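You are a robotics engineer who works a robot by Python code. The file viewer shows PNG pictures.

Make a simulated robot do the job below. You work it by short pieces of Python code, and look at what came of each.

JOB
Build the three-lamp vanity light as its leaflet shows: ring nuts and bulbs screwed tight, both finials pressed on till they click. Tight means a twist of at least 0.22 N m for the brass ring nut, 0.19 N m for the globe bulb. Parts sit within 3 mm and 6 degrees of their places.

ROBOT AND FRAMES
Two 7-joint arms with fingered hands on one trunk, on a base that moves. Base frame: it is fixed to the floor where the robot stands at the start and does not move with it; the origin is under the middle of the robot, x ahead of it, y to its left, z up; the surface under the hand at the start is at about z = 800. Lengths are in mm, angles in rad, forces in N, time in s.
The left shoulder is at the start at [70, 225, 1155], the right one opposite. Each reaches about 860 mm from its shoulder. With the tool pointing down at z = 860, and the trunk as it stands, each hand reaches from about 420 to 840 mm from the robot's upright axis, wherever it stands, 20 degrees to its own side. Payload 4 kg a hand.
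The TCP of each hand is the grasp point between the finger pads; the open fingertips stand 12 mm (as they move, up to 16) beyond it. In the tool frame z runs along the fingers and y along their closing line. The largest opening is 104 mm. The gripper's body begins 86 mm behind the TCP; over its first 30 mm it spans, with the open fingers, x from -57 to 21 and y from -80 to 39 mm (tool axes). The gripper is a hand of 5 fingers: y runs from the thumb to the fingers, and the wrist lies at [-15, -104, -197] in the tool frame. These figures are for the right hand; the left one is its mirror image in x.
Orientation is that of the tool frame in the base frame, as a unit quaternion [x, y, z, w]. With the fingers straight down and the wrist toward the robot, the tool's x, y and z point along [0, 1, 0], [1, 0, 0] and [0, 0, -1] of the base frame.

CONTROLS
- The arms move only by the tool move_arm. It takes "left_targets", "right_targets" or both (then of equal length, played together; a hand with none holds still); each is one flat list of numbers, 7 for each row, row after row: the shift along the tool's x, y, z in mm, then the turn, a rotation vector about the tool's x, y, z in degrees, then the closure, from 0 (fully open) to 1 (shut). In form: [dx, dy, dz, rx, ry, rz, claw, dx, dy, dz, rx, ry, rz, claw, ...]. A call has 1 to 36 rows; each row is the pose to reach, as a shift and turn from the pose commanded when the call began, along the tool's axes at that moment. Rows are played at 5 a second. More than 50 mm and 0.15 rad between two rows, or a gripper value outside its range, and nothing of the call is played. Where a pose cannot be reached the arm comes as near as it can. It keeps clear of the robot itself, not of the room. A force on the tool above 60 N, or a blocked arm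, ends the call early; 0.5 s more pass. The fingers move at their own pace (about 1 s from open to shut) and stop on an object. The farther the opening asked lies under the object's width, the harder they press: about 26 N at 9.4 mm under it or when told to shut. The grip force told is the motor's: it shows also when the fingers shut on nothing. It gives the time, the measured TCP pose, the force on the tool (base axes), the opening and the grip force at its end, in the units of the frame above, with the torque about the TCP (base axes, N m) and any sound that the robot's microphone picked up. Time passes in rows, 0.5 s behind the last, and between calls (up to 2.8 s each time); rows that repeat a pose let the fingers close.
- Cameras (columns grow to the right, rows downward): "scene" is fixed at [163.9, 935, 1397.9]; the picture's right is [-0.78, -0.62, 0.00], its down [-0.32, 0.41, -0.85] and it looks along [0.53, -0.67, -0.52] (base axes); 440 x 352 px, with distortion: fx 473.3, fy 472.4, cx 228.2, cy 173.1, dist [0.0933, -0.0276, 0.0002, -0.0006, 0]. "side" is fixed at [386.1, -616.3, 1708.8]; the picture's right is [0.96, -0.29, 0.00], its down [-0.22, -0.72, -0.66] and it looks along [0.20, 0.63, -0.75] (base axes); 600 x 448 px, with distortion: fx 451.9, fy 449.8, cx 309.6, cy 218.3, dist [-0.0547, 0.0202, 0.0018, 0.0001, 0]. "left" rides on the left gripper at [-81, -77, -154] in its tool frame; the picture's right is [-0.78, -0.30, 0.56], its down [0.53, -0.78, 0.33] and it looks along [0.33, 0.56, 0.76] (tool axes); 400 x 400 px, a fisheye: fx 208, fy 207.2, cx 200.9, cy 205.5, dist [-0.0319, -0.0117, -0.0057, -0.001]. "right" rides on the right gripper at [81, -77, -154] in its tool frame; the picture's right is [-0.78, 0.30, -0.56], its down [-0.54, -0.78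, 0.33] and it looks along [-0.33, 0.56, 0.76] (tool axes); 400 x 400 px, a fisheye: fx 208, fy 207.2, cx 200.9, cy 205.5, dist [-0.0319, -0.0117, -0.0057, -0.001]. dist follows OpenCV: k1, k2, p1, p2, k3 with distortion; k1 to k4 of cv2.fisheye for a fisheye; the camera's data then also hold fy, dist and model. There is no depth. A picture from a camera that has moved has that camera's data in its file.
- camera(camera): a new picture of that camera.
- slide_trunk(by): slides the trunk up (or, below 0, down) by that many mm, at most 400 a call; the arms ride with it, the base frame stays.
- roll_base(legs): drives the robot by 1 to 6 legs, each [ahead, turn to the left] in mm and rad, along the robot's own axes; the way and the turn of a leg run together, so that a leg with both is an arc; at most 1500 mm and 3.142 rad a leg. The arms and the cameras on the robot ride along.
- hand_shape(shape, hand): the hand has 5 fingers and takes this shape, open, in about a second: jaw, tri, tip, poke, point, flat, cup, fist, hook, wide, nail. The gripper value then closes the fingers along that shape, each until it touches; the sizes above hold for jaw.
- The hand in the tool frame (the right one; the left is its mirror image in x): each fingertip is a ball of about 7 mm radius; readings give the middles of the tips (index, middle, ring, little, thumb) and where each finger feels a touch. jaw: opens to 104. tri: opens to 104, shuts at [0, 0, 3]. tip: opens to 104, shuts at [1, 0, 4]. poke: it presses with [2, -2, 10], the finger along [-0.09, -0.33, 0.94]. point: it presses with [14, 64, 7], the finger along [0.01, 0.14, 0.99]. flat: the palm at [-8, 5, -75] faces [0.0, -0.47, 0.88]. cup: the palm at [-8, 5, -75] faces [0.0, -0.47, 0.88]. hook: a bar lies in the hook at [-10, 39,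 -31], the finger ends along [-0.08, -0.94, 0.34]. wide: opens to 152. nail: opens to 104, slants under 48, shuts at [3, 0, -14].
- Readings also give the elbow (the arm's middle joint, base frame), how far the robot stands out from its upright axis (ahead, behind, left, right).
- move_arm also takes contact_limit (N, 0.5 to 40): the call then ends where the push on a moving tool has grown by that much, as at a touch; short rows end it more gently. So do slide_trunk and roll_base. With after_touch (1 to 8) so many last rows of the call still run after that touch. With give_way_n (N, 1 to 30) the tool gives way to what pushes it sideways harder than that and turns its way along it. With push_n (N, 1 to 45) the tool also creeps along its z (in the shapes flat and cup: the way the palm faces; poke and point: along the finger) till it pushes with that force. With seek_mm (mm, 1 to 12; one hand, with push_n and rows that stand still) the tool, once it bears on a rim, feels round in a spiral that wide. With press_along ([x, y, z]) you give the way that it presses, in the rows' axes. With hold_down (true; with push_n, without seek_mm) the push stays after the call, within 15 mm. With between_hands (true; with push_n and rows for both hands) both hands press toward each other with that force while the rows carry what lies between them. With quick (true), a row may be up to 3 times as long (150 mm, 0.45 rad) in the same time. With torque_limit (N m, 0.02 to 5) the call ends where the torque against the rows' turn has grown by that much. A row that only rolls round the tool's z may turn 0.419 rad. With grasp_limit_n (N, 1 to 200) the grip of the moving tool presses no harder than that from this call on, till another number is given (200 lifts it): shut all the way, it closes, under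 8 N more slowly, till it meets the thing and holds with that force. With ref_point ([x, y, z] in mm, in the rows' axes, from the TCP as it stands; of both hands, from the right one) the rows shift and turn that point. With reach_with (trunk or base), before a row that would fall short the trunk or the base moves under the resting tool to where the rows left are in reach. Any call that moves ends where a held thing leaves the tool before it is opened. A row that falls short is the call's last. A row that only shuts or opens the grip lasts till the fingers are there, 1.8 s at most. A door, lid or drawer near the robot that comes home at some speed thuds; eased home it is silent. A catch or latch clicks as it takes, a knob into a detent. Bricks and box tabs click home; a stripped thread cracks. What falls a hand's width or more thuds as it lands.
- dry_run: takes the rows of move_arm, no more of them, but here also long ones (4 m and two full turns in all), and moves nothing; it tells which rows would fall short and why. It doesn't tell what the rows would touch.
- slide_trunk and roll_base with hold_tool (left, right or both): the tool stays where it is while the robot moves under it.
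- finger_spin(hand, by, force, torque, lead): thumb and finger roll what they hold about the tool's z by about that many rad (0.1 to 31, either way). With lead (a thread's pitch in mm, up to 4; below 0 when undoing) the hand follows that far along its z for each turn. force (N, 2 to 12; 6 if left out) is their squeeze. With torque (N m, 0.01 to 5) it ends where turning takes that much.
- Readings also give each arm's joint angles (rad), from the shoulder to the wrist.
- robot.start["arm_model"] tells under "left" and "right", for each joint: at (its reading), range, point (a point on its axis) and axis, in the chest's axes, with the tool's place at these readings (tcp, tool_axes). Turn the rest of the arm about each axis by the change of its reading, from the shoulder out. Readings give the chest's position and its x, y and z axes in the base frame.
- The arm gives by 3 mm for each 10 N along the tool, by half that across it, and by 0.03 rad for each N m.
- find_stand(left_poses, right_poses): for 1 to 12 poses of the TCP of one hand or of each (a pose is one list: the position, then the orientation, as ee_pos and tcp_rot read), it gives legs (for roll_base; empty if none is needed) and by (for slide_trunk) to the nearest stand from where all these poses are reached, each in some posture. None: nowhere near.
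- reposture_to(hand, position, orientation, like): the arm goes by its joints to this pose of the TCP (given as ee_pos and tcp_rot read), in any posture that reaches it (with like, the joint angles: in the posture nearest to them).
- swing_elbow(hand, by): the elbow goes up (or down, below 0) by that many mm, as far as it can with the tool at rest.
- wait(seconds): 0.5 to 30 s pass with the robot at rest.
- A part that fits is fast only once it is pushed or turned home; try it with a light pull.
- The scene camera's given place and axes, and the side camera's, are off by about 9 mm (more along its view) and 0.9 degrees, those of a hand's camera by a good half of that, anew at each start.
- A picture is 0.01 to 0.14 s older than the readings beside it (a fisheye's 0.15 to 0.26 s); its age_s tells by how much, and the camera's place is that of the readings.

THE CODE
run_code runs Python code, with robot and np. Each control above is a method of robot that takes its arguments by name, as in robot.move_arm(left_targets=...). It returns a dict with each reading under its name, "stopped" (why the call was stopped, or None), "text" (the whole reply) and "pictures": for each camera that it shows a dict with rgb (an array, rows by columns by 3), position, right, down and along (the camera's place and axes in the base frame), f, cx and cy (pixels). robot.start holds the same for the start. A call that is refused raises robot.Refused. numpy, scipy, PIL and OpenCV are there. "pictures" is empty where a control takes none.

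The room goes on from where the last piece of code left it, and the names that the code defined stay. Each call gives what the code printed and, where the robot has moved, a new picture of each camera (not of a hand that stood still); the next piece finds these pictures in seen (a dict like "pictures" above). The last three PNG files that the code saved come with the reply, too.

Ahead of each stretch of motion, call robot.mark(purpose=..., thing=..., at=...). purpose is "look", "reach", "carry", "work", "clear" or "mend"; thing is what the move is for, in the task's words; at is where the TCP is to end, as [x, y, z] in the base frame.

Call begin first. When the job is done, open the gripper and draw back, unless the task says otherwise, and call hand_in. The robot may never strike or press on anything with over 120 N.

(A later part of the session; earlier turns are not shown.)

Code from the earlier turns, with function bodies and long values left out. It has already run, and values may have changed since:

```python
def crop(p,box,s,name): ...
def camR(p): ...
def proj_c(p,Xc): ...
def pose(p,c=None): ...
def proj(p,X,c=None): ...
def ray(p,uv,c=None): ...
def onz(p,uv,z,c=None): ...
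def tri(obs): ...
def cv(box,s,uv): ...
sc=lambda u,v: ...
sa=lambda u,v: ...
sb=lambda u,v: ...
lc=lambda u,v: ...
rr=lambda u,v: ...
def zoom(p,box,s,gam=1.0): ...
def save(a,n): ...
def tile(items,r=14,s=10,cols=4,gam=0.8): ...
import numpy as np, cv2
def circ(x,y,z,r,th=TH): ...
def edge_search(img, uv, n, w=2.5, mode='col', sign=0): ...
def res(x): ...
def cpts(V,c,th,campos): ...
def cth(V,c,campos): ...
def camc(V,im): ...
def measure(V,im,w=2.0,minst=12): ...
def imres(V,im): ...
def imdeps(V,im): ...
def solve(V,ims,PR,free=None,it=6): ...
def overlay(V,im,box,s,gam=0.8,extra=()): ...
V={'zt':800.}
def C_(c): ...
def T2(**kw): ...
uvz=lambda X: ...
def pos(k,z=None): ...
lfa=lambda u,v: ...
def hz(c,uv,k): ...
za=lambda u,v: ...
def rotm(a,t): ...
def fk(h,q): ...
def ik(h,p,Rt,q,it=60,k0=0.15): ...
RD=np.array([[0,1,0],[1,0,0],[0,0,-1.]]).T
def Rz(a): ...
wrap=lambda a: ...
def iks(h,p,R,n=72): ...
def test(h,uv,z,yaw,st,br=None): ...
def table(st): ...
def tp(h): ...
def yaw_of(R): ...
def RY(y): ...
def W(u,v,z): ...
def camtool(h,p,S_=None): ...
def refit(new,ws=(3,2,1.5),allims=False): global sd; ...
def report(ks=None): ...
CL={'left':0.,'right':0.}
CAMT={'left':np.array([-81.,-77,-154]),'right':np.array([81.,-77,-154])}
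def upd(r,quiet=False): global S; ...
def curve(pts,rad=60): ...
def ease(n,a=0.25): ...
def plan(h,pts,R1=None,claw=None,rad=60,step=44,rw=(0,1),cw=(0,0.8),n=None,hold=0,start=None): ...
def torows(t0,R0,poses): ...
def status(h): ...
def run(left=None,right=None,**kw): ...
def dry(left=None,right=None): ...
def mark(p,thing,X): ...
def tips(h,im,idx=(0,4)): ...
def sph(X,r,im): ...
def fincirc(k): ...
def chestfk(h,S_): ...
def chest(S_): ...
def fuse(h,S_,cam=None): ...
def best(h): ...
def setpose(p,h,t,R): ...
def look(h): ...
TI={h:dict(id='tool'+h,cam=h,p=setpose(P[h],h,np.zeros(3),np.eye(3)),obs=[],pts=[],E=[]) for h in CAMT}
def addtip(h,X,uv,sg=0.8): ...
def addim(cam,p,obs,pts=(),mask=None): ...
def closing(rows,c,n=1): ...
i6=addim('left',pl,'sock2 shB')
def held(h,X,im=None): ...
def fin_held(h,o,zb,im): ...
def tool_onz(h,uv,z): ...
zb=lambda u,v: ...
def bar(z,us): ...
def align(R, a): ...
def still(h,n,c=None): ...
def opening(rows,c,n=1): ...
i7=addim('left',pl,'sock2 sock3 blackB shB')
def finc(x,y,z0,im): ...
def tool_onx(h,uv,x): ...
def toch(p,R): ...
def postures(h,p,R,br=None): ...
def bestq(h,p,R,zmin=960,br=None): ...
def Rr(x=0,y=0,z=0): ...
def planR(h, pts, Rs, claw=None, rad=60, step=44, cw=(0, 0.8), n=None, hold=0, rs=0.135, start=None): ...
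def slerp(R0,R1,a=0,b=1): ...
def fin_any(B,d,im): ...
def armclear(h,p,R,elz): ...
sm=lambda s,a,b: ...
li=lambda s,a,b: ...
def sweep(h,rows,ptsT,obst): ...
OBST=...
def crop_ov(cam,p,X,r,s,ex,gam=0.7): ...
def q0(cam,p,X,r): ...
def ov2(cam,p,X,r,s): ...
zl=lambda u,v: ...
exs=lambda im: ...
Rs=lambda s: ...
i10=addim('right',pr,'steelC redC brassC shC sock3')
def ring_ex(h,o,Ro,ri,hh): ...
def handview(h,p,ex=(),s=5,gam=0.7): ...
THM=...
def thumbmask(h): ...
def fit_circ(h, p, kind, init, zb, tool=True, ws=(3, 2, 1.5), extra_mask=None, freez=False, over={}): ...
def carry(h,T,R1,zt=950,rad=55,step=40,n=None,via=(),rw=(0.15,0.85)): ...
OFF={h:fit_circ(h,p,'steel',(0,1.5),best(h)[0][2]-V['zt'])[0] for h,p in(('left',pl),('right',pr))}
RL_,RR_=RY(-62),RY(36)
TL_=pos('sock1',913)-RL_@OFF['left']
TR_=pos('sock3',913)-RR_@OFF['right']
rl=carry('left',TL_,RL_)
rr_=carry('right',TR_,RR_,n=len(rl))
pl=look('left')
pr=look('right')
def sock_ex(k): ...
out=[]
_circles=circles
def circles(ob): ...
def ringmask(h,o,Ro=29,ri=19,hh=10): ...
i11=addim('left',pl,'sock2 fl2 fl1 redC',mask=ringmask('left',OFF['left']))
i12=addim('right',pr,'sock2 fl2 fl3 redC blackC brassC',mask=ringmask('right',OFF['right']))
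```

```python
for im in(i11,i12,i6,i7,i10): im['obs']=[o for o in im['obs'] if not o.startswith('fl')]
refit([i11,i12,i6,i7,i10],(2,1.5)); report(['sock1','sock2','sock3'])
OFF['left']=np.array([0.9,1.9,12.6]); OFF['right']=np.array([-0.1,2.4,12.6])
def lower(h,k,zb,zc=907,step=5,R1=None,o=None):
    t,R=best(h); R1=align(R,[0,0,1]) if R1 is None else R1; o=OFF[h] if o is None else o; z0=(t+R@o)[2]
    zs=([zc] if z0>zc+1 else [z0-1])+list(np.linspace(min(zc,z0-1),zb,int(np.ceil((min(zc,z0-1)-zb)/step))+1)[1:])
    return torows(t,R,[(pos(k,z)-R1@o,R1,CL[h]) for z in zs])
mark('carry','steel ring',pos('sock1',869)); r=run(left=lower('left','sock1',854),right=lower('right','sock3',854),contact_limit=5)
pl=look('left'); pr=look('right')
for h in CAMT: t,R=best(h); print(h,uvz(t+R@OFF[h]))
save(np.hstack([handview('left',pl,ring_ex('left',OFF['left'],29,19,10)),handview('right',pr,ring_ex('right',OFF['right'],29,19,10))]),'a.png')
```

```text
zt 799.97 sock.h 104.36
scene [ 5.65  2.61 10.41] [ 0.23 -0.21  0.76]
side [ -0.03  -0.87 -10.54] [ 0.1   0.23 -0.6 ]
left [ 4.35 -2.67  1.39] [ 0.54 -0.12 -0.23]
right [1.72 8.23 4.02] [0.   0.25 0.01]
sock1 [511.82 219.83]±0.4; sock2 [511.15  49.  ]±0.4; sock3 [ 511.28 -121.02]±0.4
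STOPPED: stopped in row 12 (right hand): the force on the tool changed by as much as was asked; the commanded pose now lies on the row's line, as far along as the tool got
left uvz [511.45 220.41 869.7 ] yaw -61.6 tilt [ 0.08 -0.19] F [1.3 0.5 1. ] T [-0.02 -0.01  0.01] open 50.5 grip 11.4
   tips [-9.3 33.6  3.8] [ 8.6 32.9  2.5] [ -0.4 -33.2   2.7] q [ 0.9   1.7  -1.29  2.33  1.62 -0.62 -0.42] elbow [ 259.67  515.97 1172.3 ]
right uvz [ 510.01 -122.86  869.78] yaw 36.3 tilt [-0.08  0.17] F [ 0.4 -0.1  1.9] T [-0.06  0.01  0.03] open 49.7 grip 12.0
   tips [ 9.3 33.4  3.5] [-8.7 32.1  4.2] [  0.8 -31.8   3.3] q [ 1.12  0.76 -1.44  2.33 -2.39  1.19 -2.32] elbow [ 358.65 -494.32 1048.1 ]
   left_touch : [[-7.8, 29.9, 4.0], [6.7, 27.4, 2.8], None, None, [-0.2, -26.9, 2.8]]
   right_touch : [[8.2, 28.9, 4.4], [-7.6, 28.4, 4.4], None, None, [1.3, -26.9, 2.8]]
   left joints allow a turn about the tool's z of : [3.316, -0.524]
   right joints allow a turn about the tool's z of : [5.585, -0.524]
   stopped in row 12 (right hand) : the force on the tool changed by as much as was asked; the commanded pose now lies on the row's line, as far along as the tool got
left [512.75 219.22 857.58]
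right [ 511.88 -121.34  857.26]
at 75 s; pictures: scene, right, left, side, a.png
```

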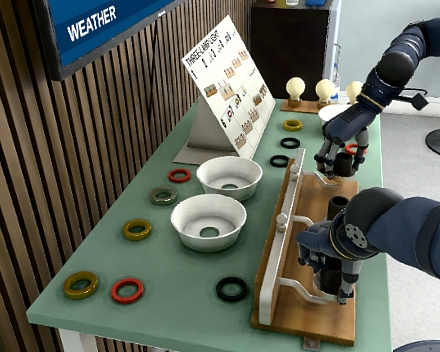

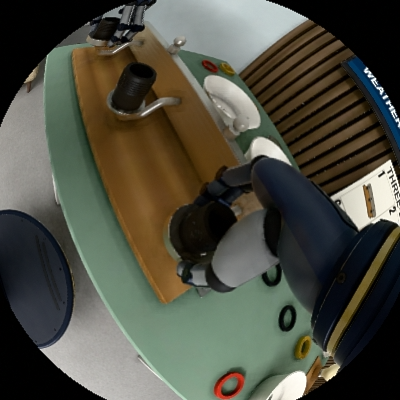

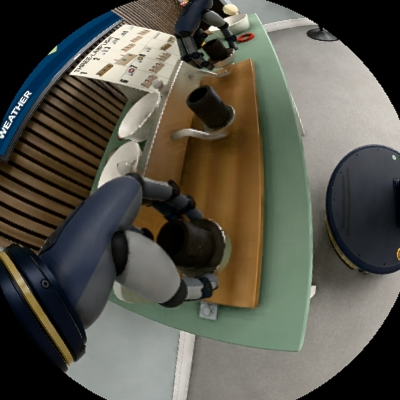

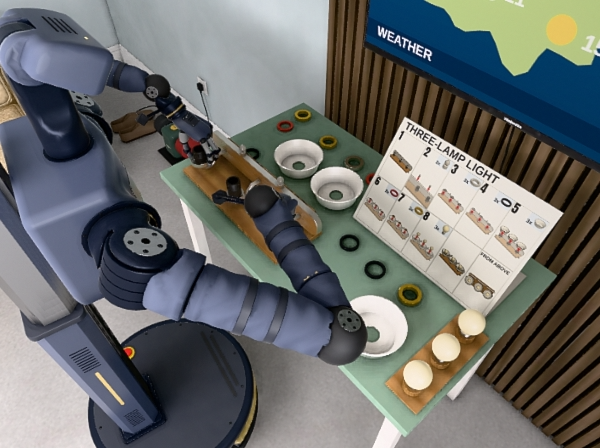

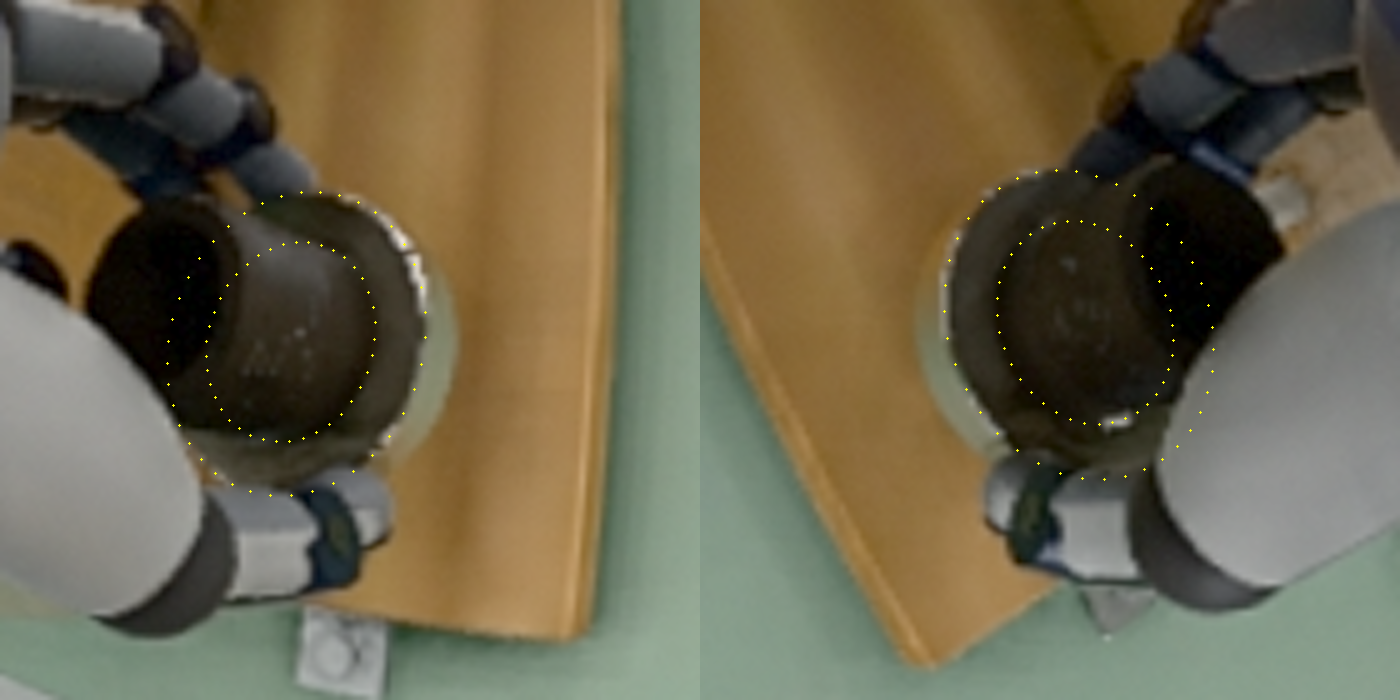

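```python
def leave(h,T,R1,c_open,c_end=None,zt=955,n=None,rw=(0.2,0.85),via=(),rad=50):
    t,R=best(h); CL[h]=c_open
    return opening(plan(h,[np.r_[t[:2],zt],*via,np.r_[T[:2],zt],T],R1,claw=c_end,rad=rad,n=n,rw=rw,cw=(0.3,0.9)),c_open,1)
TL_=pos('steelB',866); TR_=pos('blackB',875)
rl=leave('left',TL_,RY(-18),0.31,zt=965); rr_=leave('right',TR_,RY(36),0.31,n=len(rl)-1); print(len(rl),len(rr_)); dry(left=rl,right=rr_)
print(sweep('left',rl,{'cam':CAMT['left'],'tcp':[0,0,12],'thumb':[0,-50,12],'fing':[0,50,12]},{**OBST,'f2':(pos('stud2',922),9)}))
mark('reach','steel ring',TL_); r=run(left=rl,right=rr_); pl=look('left'); pr=look('right')
i13=addim('left',pl,'steelB redB shB',mask=thumbmask('left')); i14=addim('right',pr,'blackB redC',mask=thumbmask('right'))
refit([i13,i14],(3,2,1.5)); report(['steelB','redB','blackB','shB'])
save(np.hstack([overlay(V,i13,(150,150,400,400),3),overlay(V,i14,(50,130,300,380),3)]),'a.png')
ps=look('scene'); save(zoom(ps,(300,140,380,310),6,0.7),'b.png')
```

```text
20 20
DRY every row is in reach
left fingertips at the last pose, as now bent (base frame): [[855.0, 324.0, 859.0], [853.0, 342.0, 860.0], [815.0, 354.0, 929.0], [813.0, 366.0, 934.0], [789.0, 326.0, 860.0]]
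right fingertips at the last pose, as now bent (base frame): [[710.0, 76.0, 872.0], [725.0, 66.0, 872.0], [721.0, 27.0, 942.0], [731.0, 20.0, 947.0], [685.0, 15.0, 873.0]]
{('tcp', 's1'): 0, ('tcp', 'f1'): 33, ('thumb', 's1'): 33, ('thumb', 'f1'): 39, ('fing', 's1'): 31, ('fing', 'f1'): 31}
left uvz [885.23 -33.56 862.71] yaw -18.1 tilt [-0.41  0.06] F [ 0.9 -0.5 -0.6] T [ 0.   -0.02  0.01] open 70.1 grip 0.0
   tips [-9.3 43.2  4.5] [ 8.8 43.4  3.3] [ -0.1 -43.8   2.7] q [ 1.27  0.23 -1.23  0.86  0.9  -0.99  0.49] elbow [ 545.17  203.45 1065.9 ]
right uvz [ 657.37 -246.61  874.75] yaw 35.9 tilt [-0.02 -0.34] F [-0.3  0.5  0.4] T [-0.01  0.03  0.05] open 70.0 grip 0.1
   tips [ 8.7 41.9  3.8] [-8.8 41.5  4.3] [  0.4 -43.9   2.9] q [ 1.18  0.86 -1.31  1.8  -1.93  0.95 -2.97] elbow [ 346.15 -518.42 1071.1 ]
   left joints allow a turn about the tool's z of : [0.698, -0.873]
   right joints allow a turn about the tool's z of : [5.934, 0.0]
zt 800.07 sock.h 104.16
scene [ 5.79  2.95 11.34] [ 0.25 -0.21  0.77]
side [-0.21 -0.64 -9.36] [ 0.11  0.23 -0.6 ]
left [ 4.63 -2.67  1.78] [ 0.56 -0.13 -0.24]
right [1.73 8.05 4.25] [-0.01  0.25  0.01]
steelB [885.75 -32.01]±0.4; redB [ 881.7  -123.58]±0.5; blackB [ 658.94 -244.83]±0.5; shB [751.16 -95.91]±0.4
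at 80 s; pictures: scene, right, left, side, a.png, b.png
```

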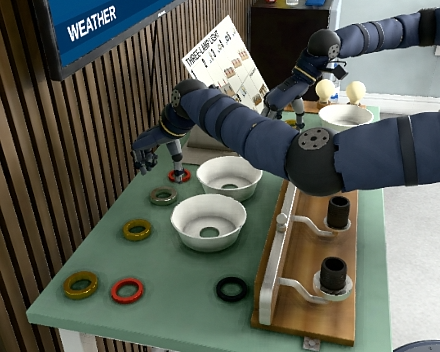

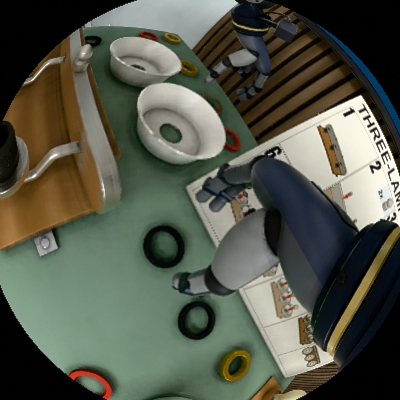

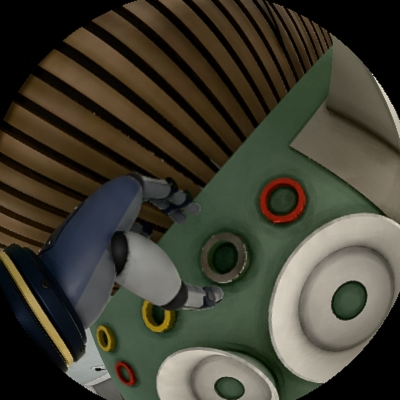

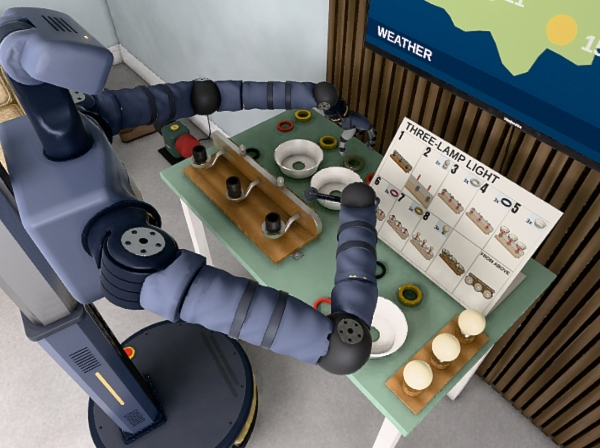

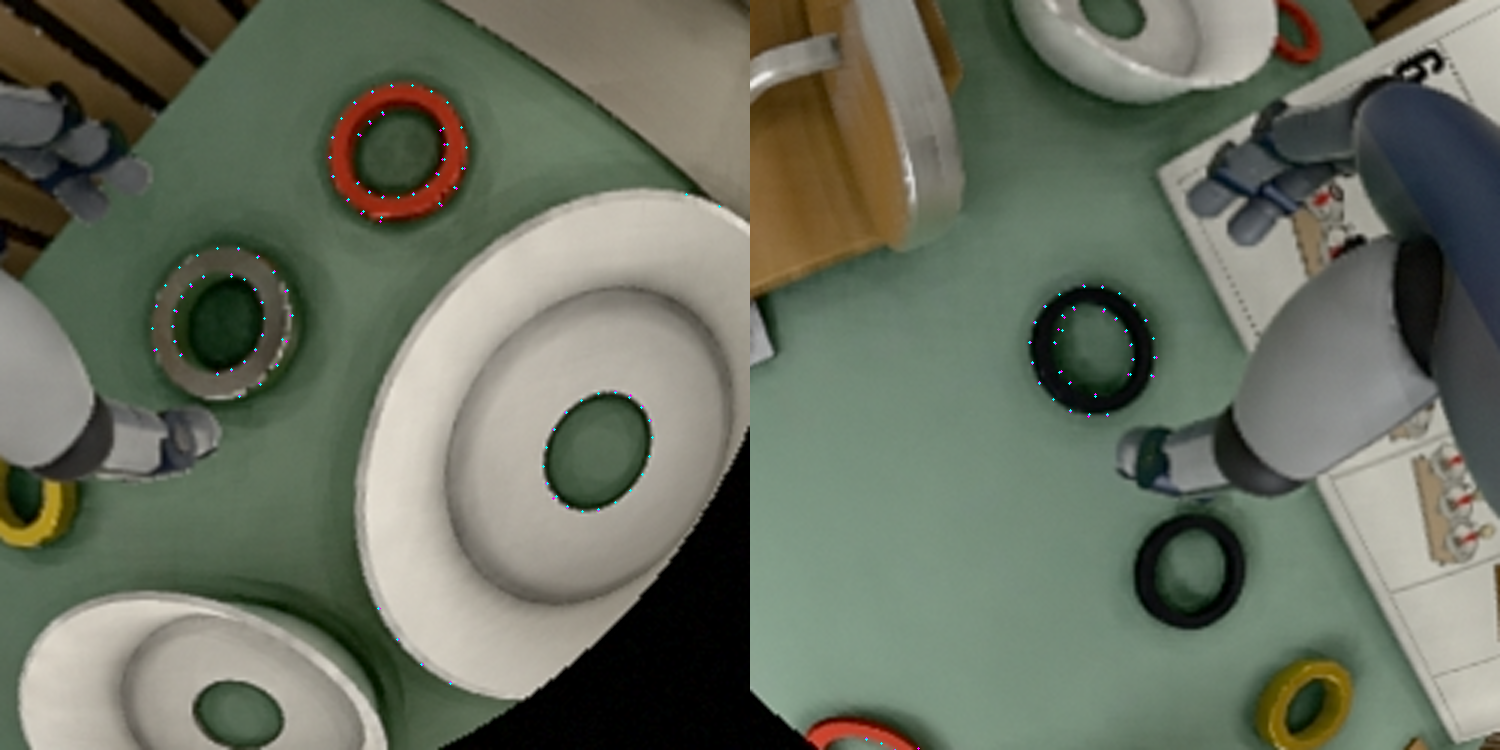

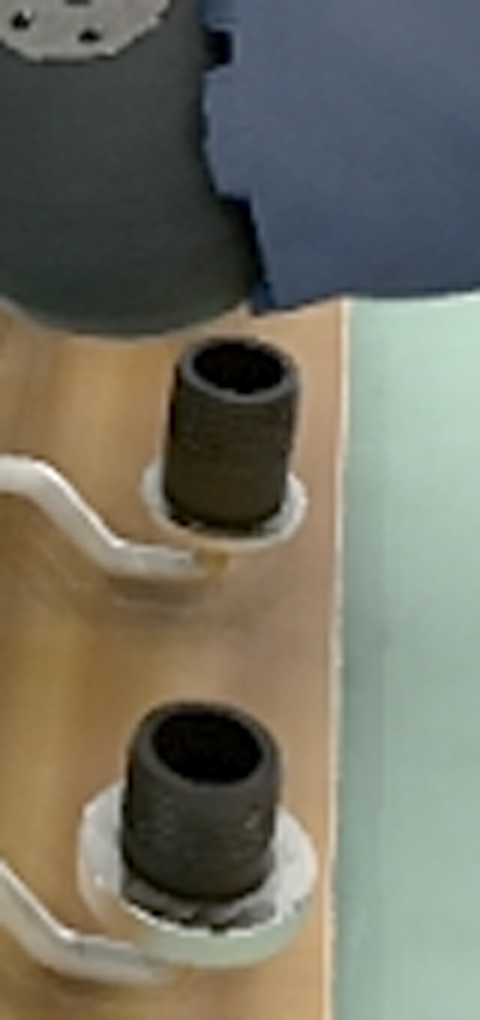

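```python
TL_=pos('steelB',812.3)-RY(-18)@[0,1,0]; TR_=pos('blackB',810.6)-RY(32)@[0,1,0]
rl=closing(plan('left',[TL_+[0,0,25],TL_],RY(-18),claw=0.33,n=7,hold=1),1.0,2); rr_=closing(plan('right',[TR_+[0,0,25],TR_],RY(32),claw=0.38,n=7,hold=1),1.0,2); dry(left=rl,right=rr_)
mark('reach','steel ring and black ring',TL_); r=run(left=rl,right=rr_,grasp_limit_n=10); pl=look('left'); pr=look('right')
OFF['left'],_,_,q=fit_circ('left',pl,'steel',(0,1.5),best('left')[0][2]-V['zt']); print(OFF['left'],q)
OFF['right'],_,_,q=fit_circ('right',pr,'black',(0,1.5),best('right')[0][2]-V['zt']); print(OFF['right'],q)
save(np.hstack([handview('left',pl,ring_ex('left',OFF['left'],29,19,10)),handview('right',pr,ring_ex('right',OFF['right'],26.4,17.8,5.2))]),'a.png')
```

```text
DRY every row is in reach
left fingertips at the last pose, as now bent (base frame): [[864.0, 327.0, 809.0], [863.0, 344.0, 809.0], [811.0, 355.0, 867.0], [809.0, 367.0, 873.0], [777.0, 326.0, 809.0]]
right fingertips at the last pose, as now bent (base frame): [[718.0, 85.0, 807.0], [733.0, 74.0, 807.0], [719.0, 25.0, 867.0], [727.0, 17.0, 873.0], [678.0, 8.0, 808.0]]
left uvz [885.91 -32.69 812.49] yaw -18.1 tilt [ 0.22 -0.31] F [0.7 0.  0.5] T [-0.01  0.05 -0.03] open 50.3 grip 10.0
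   tips [-8.8 31.6  4.2] [ 9.7 31.5  3.9] [  0.1 -33.4   2.6] q [ 1.2   0.2  -1.24  0.79  0.86 -0.89  0.48] elbow [ 539.7   196.58 1042.8 ]
right uvz [ 658.62 -244.98  812.32] yaw 31.9 tilt [0.02 0.16] F [0.  0.2 1.2] T [-0.04  0.03 -0.03] open 43.8 grip 10.1
   tips [ 8.6 29.1  3.6] [-9.6 27.6  3.8] [ -0.2 -31.3   3.5] q [ 1.07  0.82 -1.34  1.74 -2.09  0.85 -2.88] elbow [ 342.41 -511.82 1043.2 ]
   left_mean force : [-0.13, 0.03, 0.02]
   left_touch : [[-8.6, 27.6, 4.2], [6.6, 28.1, 3.4], None, None, [-1.6, -27.6, 2.6]]
   right_mean force : [0.06, 0.24, 1.27]
   right_touch : [[8.7, 24.2, 4.6], [-6.7, 22.8, 3.7], None, None, [0.1, -26.0, 3.6]]
   left joints allow a turn about the tool's z of : [0.524, -0.873]
   right joints allow a turn about the tool's z of : [6.109, 0.0]
[ 1.03  1.54 12.68] (25, 0.25)
[-0.04  0.74 12.55] (25, 0.37)
at 84 s; pictures: scene, right, left, side, a.png
```

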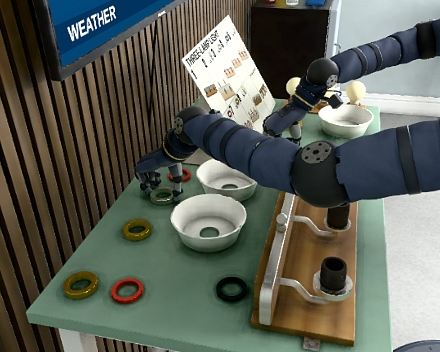

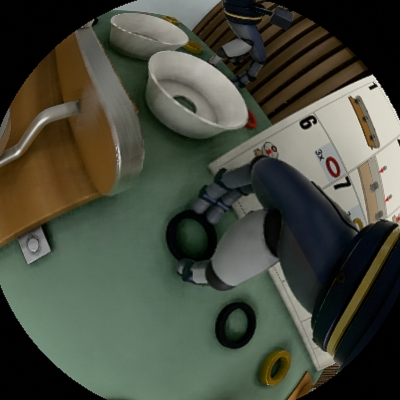

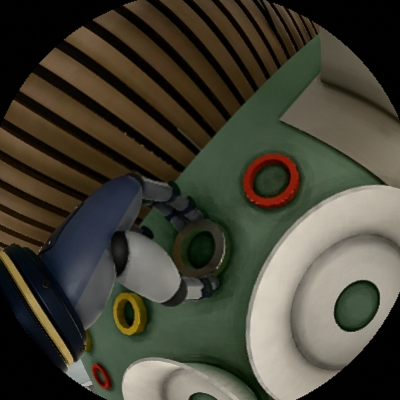

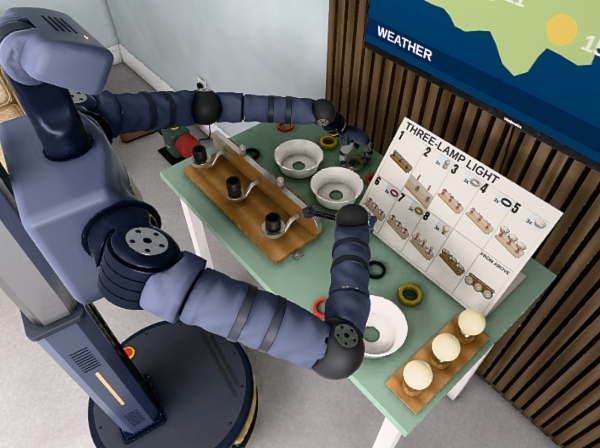

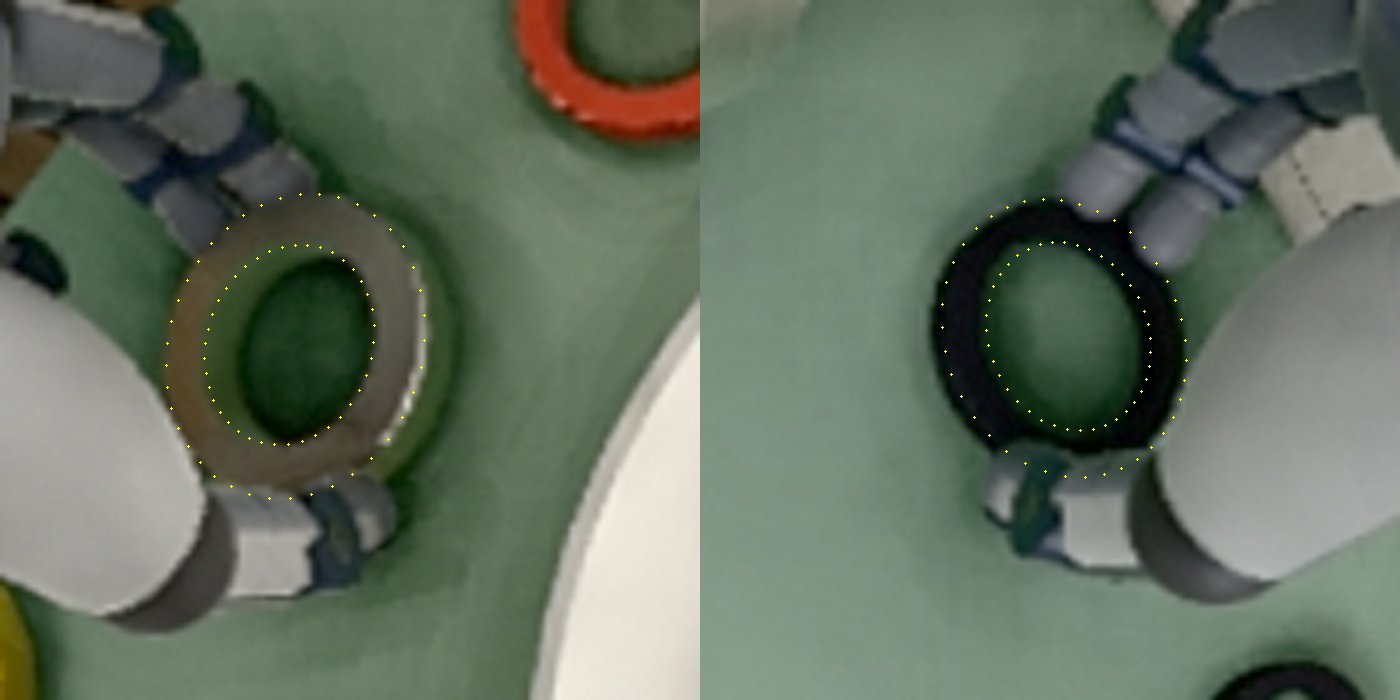

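```python
RL_,RR_=RY(-78),RY(32); TL_=pos('sock2',912)-RL_@OFF['left']; TR_=pos('sock3',912)-RR_@OFF['right']
rl=carry('left',TL_,RL_,zt=965); rr_=carry('right',TR_,RR_,zt=960,n=len(rl)); print(len(rl),len(rr_)); dry(left=rl,right=rr_)
OBST={'s1':(pos('sock1',904),18),'s2':(pos('sock2',904),18),'s3':(pos('sock3',904),18),'f1':(pos('stud1',922),9),'f2':(pos('stud2',922),9)}
PTS={'tcp':[0,0,12],'thumb':[0,-45,12],'fing':[0,45,12],'side':[29,0,12],'side2':[-29,0,12]}
print(sweep('left',rl,PTS,OBST),sweep('right',rr_,PTS,OBST))
mark('carry','steel ring and black ring',TL_); r=run(left=rl,right=rr_); pl=look('left'); pr=look('right')
DIM={'steel':(29,19,10),'black':(26.4,17.8,5.2),'red':(26.5,17.9,4.5),'brass':(27.3,18.5,10.5)}
def sock_ex(k): return [circ(*pos(k)[:2],V['zt']+V['sock.h']-2.5,17.3)]
def check(items,fit=True,gam=0.55):
    out=[]
    for h,p,kind,k in items:
        o,V2,im,q=fit_circ(h,p,kind,OFF[h],OFF[h][2],ws=(2,1.5)); t,R=best(h); print(h,'was',OFF[h],'fit',o,q,'ring',uvz(t+R@OFF[h]),'sock',uvz(pos(k))[:2])
        out.append(handview(h,p,ring_ex(h,OFF[h],*DIM[kind])+sock_ex(k),gam=gam))
    save(np.hstack(out),'a.png')
check([('left',pl,'steel','sock2'),('right',pr,'black','sock3')])
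```

```text
19 19
DRY every row is in reach
left fingertips at the last pose, as now bent (base frame): [[456.0, 222.0, 921.0], [471.0, 233.0, 921.0], [460.0, 273.0, 988.0], [469.0, 281.0, 993.0], [424.0, 281.0, 923.0]]
right fingertips at the last pose, as now bent (base frame): [[525.0, 127.0, 918.0], [540.0, 116.0, 918.0], [533.0, 78.0, 983.0], [542.0, 71.0, 990.0], [499.0, 72.0, 919.0]]
{('tcp', 's2'): 9, ('tcp', 'f2'): 64, ('thumb', 's2'): 30, ('thumb', 'f1'): 64, ('fing', 's2'): 27, ('fing', 'f2'): 36, ('side', 's2'): 13, ('side', 'f1'): 87, ('side', 'f2'): 76, ('side2', 's2'): 15, ('side2', 'f2'): 52} {('tcp', 's3'): 9, ('thumb', 's3'): 29, ('fing', 's3'): 28, ('fing', 'f2'): 72, ('side', 's3'): 14, ('side2', 's3'): 14}
left uvz [509.47  51.16 925.74] yaw -77.8 tilt [-0.28  0.41] F [-1.3  0.7 -0.9] T [ 0.01 -0.01  0.  ] open 50.0 grip 9.8
   tips [-8.8 31.6  4.2] [ 9.7 31.5  3.9] [ -0.7 -33.9   3.1] q [ 1.03  1.08 -1.09  2.37  1.4  -1.1  -0.01] elbow [ 417.87  448.41 1074.  ]
right uvz [ 510.87 -122.    922.58] yaw 31.9 tilt [0.07 0.11] F [ 0.5 -0.8 -0.4] T [ 0.02 -0.03  0.  ] open 43.2 grip 9.5
   tips [ 8.6 29.1  3.6] [-9.6 27.6  3.8] [ -0.2 -31.3   3.5] q [ 1.23  0.73 -1.36  2.38 -2.27  1.33 -2.21] elbow [ 377.77 -493.44 1071.4 ]
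   left_touch : [[-8.0, 28.2, 4.1], [6.9, 26.7, 3.6], None, None, [-1.6, -28.0, 2.5]]
   right_touch : [[8.2, 23.7, 3.9], [-7.3, 24.9, 4.5], None, None, [-0.4, -26.6, 4.6]]
   left joints allow a turn about the tool's z of : [3.491, -0.349]
   right joints allow a turn about the tool's z of : [5.411, -0.524]
left was [ 1.03  1.54 12.68] fit [ 1.34  1.68 12.68] (27, 0.45) ring [510.31  49.85 913.15] sock [511.18  49.  ]
right was [-0.04  0.74 12.55] fit [-0.24  0.64 12.55] (19, 0.37) ring [ 511.08 -121.21  909.91] sock [ 511.31 -120.92]
at 88 s; pictures: scene, right, left, side, a.png
```

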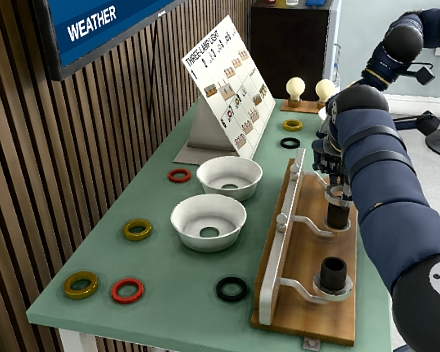

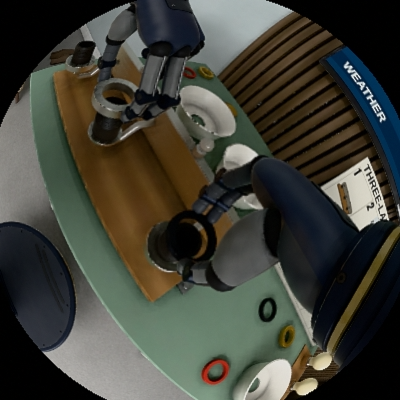

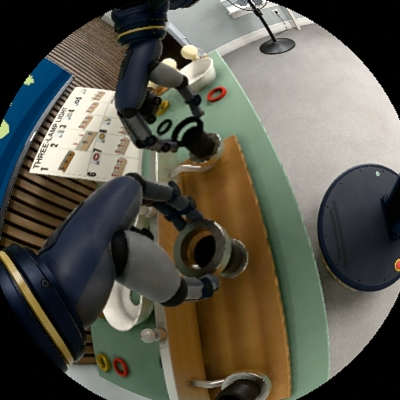

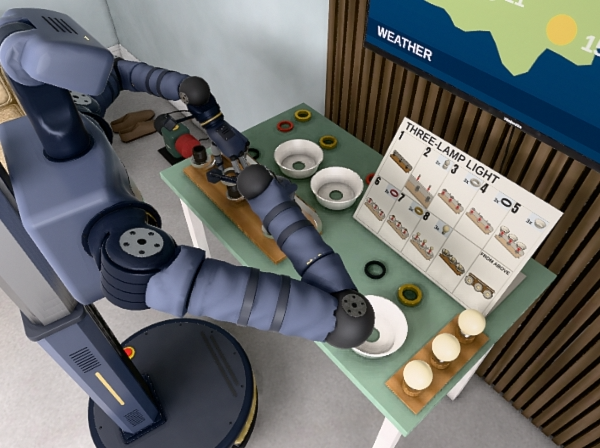

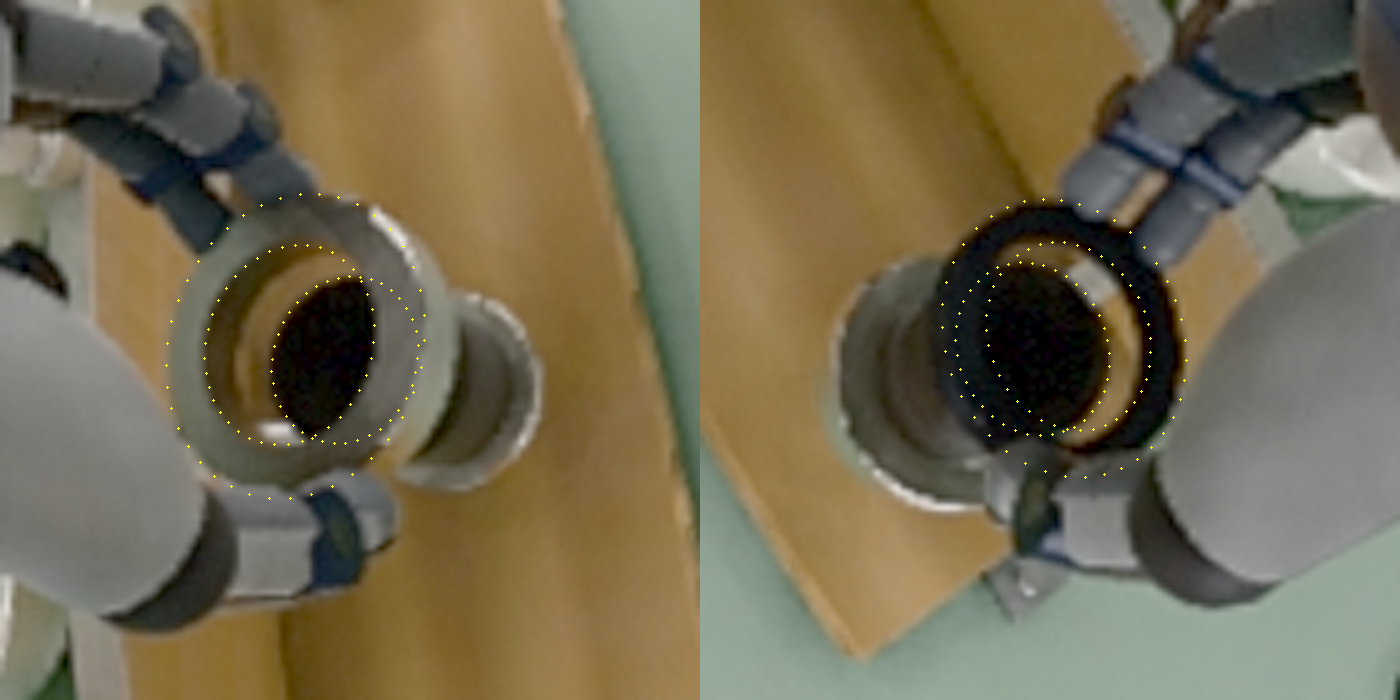

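```python
OFF['left'][:2]=[1.1,1.7]
mark('carry','steel ring',pos('sock2',870)); r=run(left=lower('left','sock2',855),contact_limit=5); pl=look('left')
t,R=best('left'); zl_=(t+R@OFF['left'])[2]; print(uvz(t+R@OFF['left']))
if zl_<860:
    look('right'); mark('carry','black ring',pos('sock3',880)); r=run(right=lower('right','sock3',865),contact_limit=4); pr=look('right'); t,R=best('right'); print(uvz(t+R@OFF['right']))
save(np.hstack([handview('left',pl),handview('right',pr,ring_ex('right',OFF['right'],*DIM['black']),gam=0.5)]),'a.png')
```

```text
left uvz [510.61  50.01 870.3 ] yaw -77.9 tilt [-0.05 -0.22] F [0.4 0.7 4.7] T [-0.01  0.06 -0.01] open 50.0 grip 10.1
   tips [-8.8 31.6  4.2] [ 9.7 31.5  3.9] [  0.2 -33.2   3. ] q [ 0.9   1.08 -1.16  2.33  1.25 -0.99 -0.06] elbow [ 407.75  449.53 1055.  ]
   left_touch : [[-8.9, 27.8, 3.8], [7.1, 27.5, 4.2], None, None, [-0.8, -27.8, 3.3]]
   right_touch : [[8.4, 23.8, 4.3], [-6.4, 22.8, 4.0], None, None, [0.1, -26.1, 5.5]]
   left joints allow a turn about the tool's z of : [3.491, -0.698]
[511.3   48.68 857.88]
STOPPED: stopped in row 10 (right hand): the force on the tool changed by as much as was asked; the commanded pose now lies on the row's line, as far along as the tool got
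right uvz [ 512.83 -120.17  882.87] yaw 31.9 tilt [-0.03  0.07] F [-0.1  0.   2.2] T [-0.09  0.02  0.  ] open 43.2 grip 10.4
   tips [ 8.6 29.1  3.6] [-9.6 27.6  3.8] [ -1.9 -31.    3. ] q [ 1.15  0.73 -1.43  2.35 -2.4   1.27 -2.22] elbow [ 370.68 -493.89 1050.2 ]
   left_touch : [[-8.0, 26.8, 3.7], [6.6, 28.0, 4.1], None, None, [-2.4, -29.2, 3.0]]
   right_touch : [[8.2, 23.8, 4.3], [-6.8, 22.7, 3.7], None, None, [0.1, -25.7, 3.3]]
   right joints allow a turn about the tool's z of : [5.411, -0.524]
   stopped in row 10 (right hand) : the force on the tool changed by as much as was asked; the commanded pose now lies on the row's line, as far along as the tool got
[ 512.67 -119.81  870.64]
at 93 s; pictures: scene, right, left, side, a.png
```

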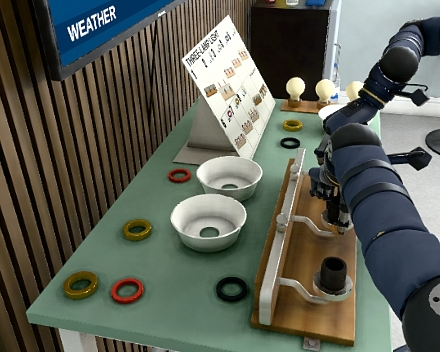

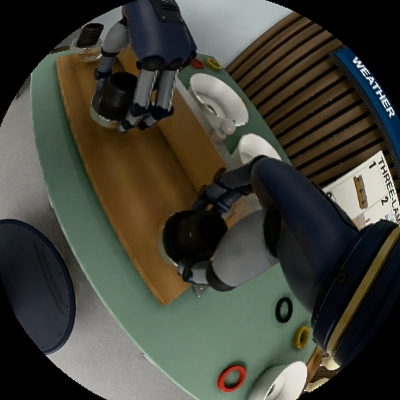

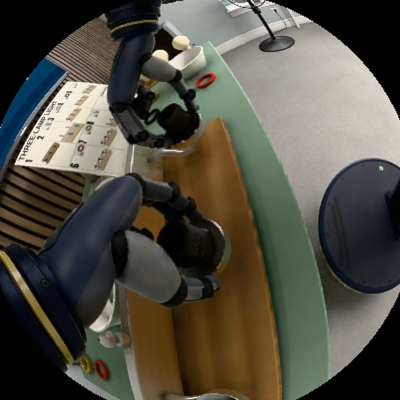

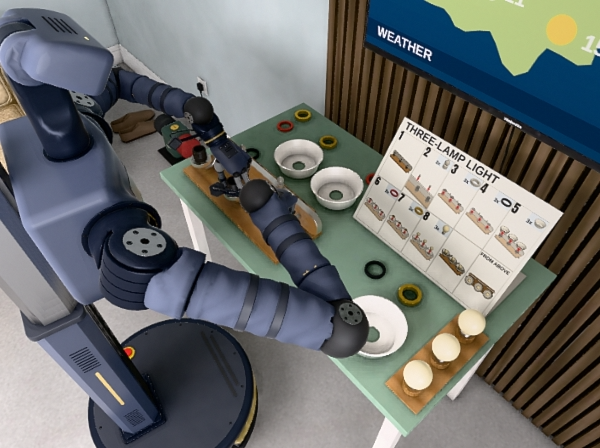

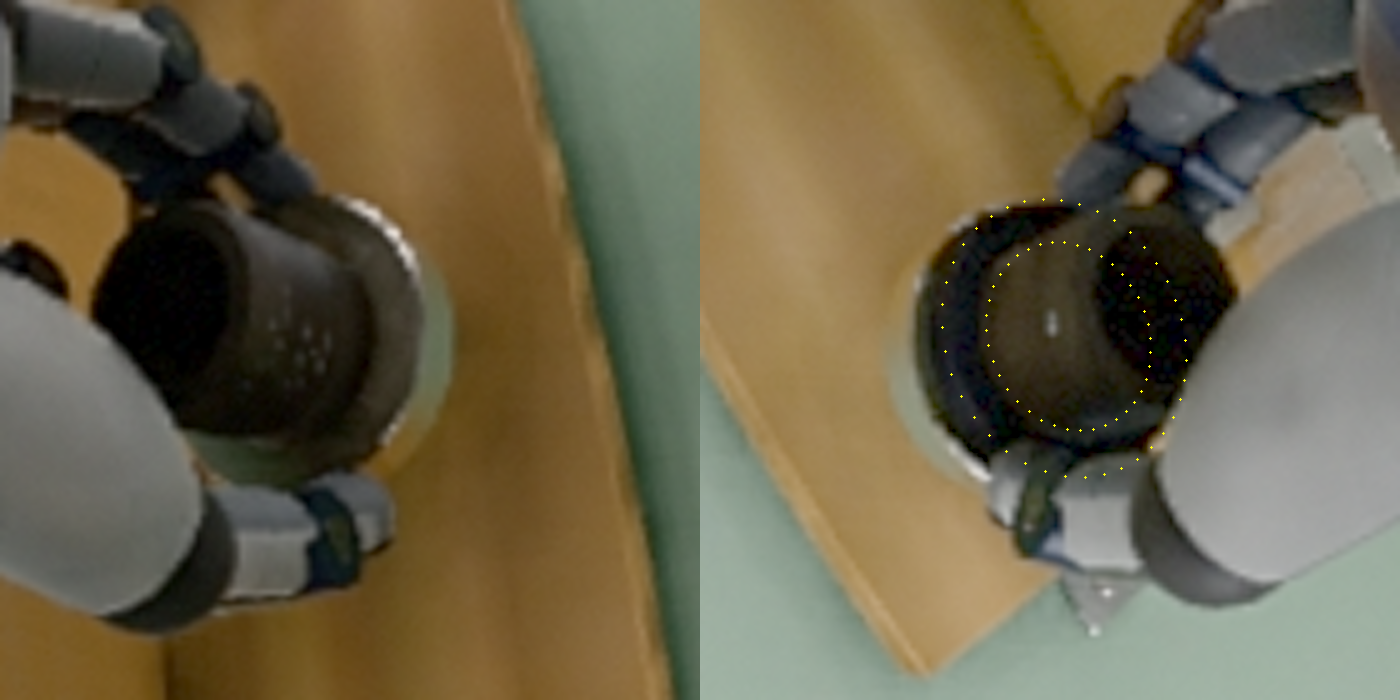

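```python
pl=look('left')
def stack_ex(k,zs): return lambda im:[circ(*pos(k)[:2],z,r_) for z,r_ in zs]
save(np.hstack([crop_ov('left',pl,pos('sock3',872),32,11,e,0.5) for e in(stack_ex('sock3',[(857.3,29),(867.3,29)]),None)]),'a.png')
pr=look('right'); save(np.hstack([crop_ov('right',pr,pos('sock2',872),32,11,e,0.5) for e in(stack_ex('sock2',[(857.3,29),(867.3,29)]),None)]),'b.png')
```

```text
at 93 s; pictures: a.png, b.png
```

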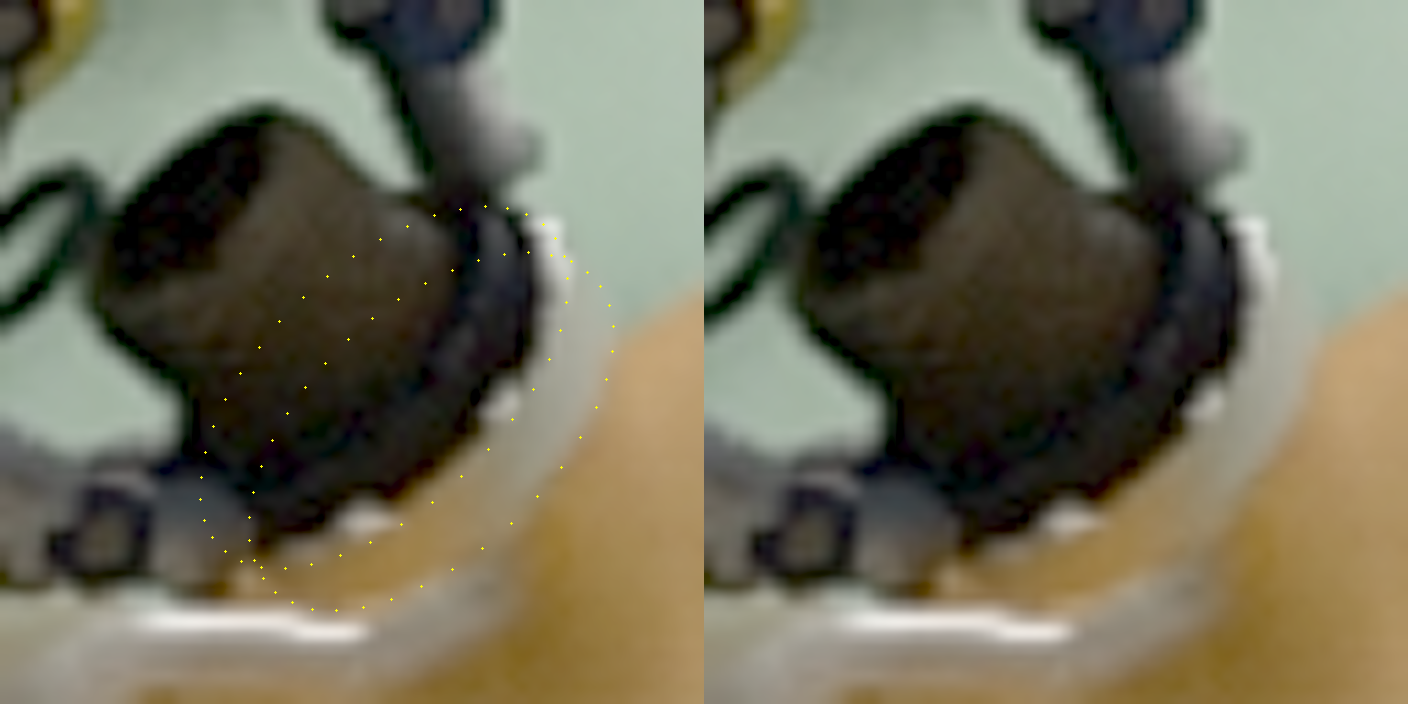

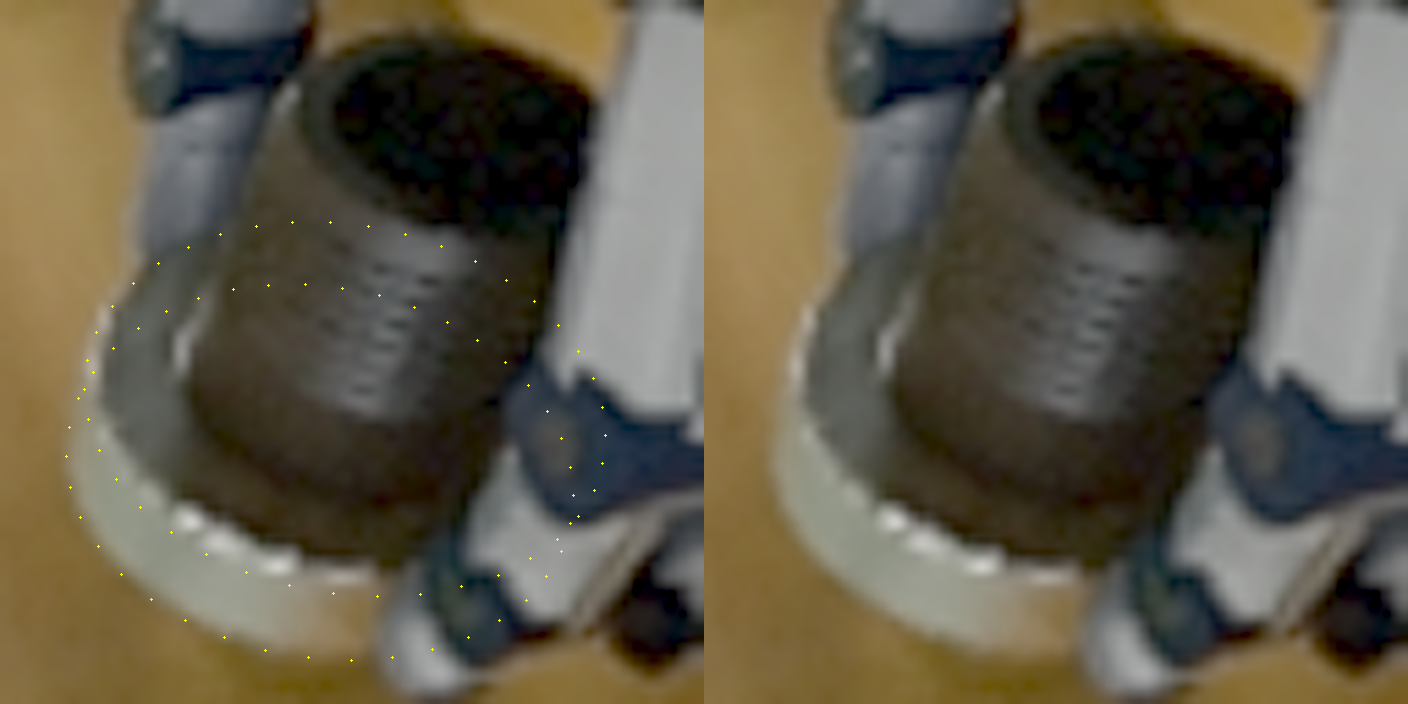

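```python
TL_=pos('blackA',868); TR_=pos('blackC',868)
rl=leave('left',TL_,RY(-90),0.31,c_end=0.36,zt=965,rad=45); rr_=leave('right',TR_,RY(28),0.36,zt=960,n=len(rl)-1); print(len(rl),len(rr_)); dry(left=rl,right=rr_)
print(sweep('left',rl,PTS,OBST),sweep('right',rr_,PTS,OBST))
mark('reach','black ring',TL_); r=run(left=rl,right=rr_); pl=look('left'); pr=look('right')
i15=addim('left',pl,'blackA redA brassA',mask=thumbmask('left')); i16=addim('right',pr,'blackC redC brassC',mask=thumbmask('right'))
refit([i15,i16],(3,2,1.5)); report(['blackA','blackC'])
save(np.hstack([overlay(V,i15,(100,150,350,400),3),overlay(V,i16,(50,130,300,380),3)]),'a.png')
pd=look('side'); save(zoom(pd,(180,130,310,250),8,0.7),'b.png')
```

```text
13 13
DRY every row is in reach
left fingertips at the last pose, as now bent (base frame): [[535.0, 430.0, 863.0], [551.0, 438.0, 863.0], [551.0, 478.0, 933.0], [561.0, 484.0, 938.0], [515.0, 494.0, 864.0]]
right fingertips at the last pose, as now bent (base frame): [[744.0, -26.0, 863.0], [757.0, -38.0, 863.0], [750.0, -72.0, 933.0], [758.0, -81.0, 939.0], [715.0, -79.0, 864.0]]
{('tcp', 's2'): 0, ('tcp', 'f1'): 31, ('thumb', 's1'): 84, ('thumb', 's2'): 28, ('thumb', 'f1'): 45, ('fing', 's2'): 26, ('fing', 'f1'): 38, ('fing', 'f2'): 83, ('side', 's2'): 10, ('side', 'f1'): 33, ('side2', 's2'): 12, ('side2', 'f1'): 34} {('tcp', 's3'): 0, ('thumb', 's3'): 26, ('fing', 's3'): 28, ('fing', 'f2'): 70, ('side', 's3'): 11, ('side2', 's3'): 11}
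left uvz [673.59 206.62 865.99] yaw -90.2 tilt [ 0.04 -0.25] F [-0.4  0.2 -0.1] T [ 0.02  0.01 -0.02] open 66.5 grip 0.1
   tips [-9.5 40.   4.1] [10.4 39.8  4.2] [ -0.6 -40.8   3.2] q [ 0.95  1.08 -0.99  1.55  1.87 -1.27 -1.13] elbow [ 414.    448.82 1064.7 ]
right uvz [ 648.36 -347.42  866.71] yaw 28.0 tilt [-0.04 -0.15] F [ 0.1  0.4 -0.6] T [ 0.01  0.03 -0.01] open 66.5 grip 0.1
   tips [ 7.9 39.9  4.3] [-8.8 40.6  4.5] [ -0.2 -41.7   3.4] q [ 1.5   1.07 -1.76  1.77 -1.74  0.69 -3.01] elbow [ 300.42 -555.83 1138.1 ]
   left joints allow a turn about the tool's z of : [2.269, -3.491]
   right joints allow a turn about the tool's z of : [6.109, 0.0]
zt 800.03 sock.h 104.41
scene [ 5.22  2.66 11.29] [ 0.24 -0.16  0.77]
side [-0.36 -0.47 -9.61] [ 0.12  0.23 -0.57]
left [ 4.66 -2.84  1.5 ] [ 0.55 -0.13 -0.21]
right [2.21 7.83 3.82] [-0.06  0.21  0.02]
blackA [672.58 207.44]±0.3; blackC [ 647.42 -347.01]±0.5
at 98 s; pictures: scene, right, left, side, a.png, b.png
```

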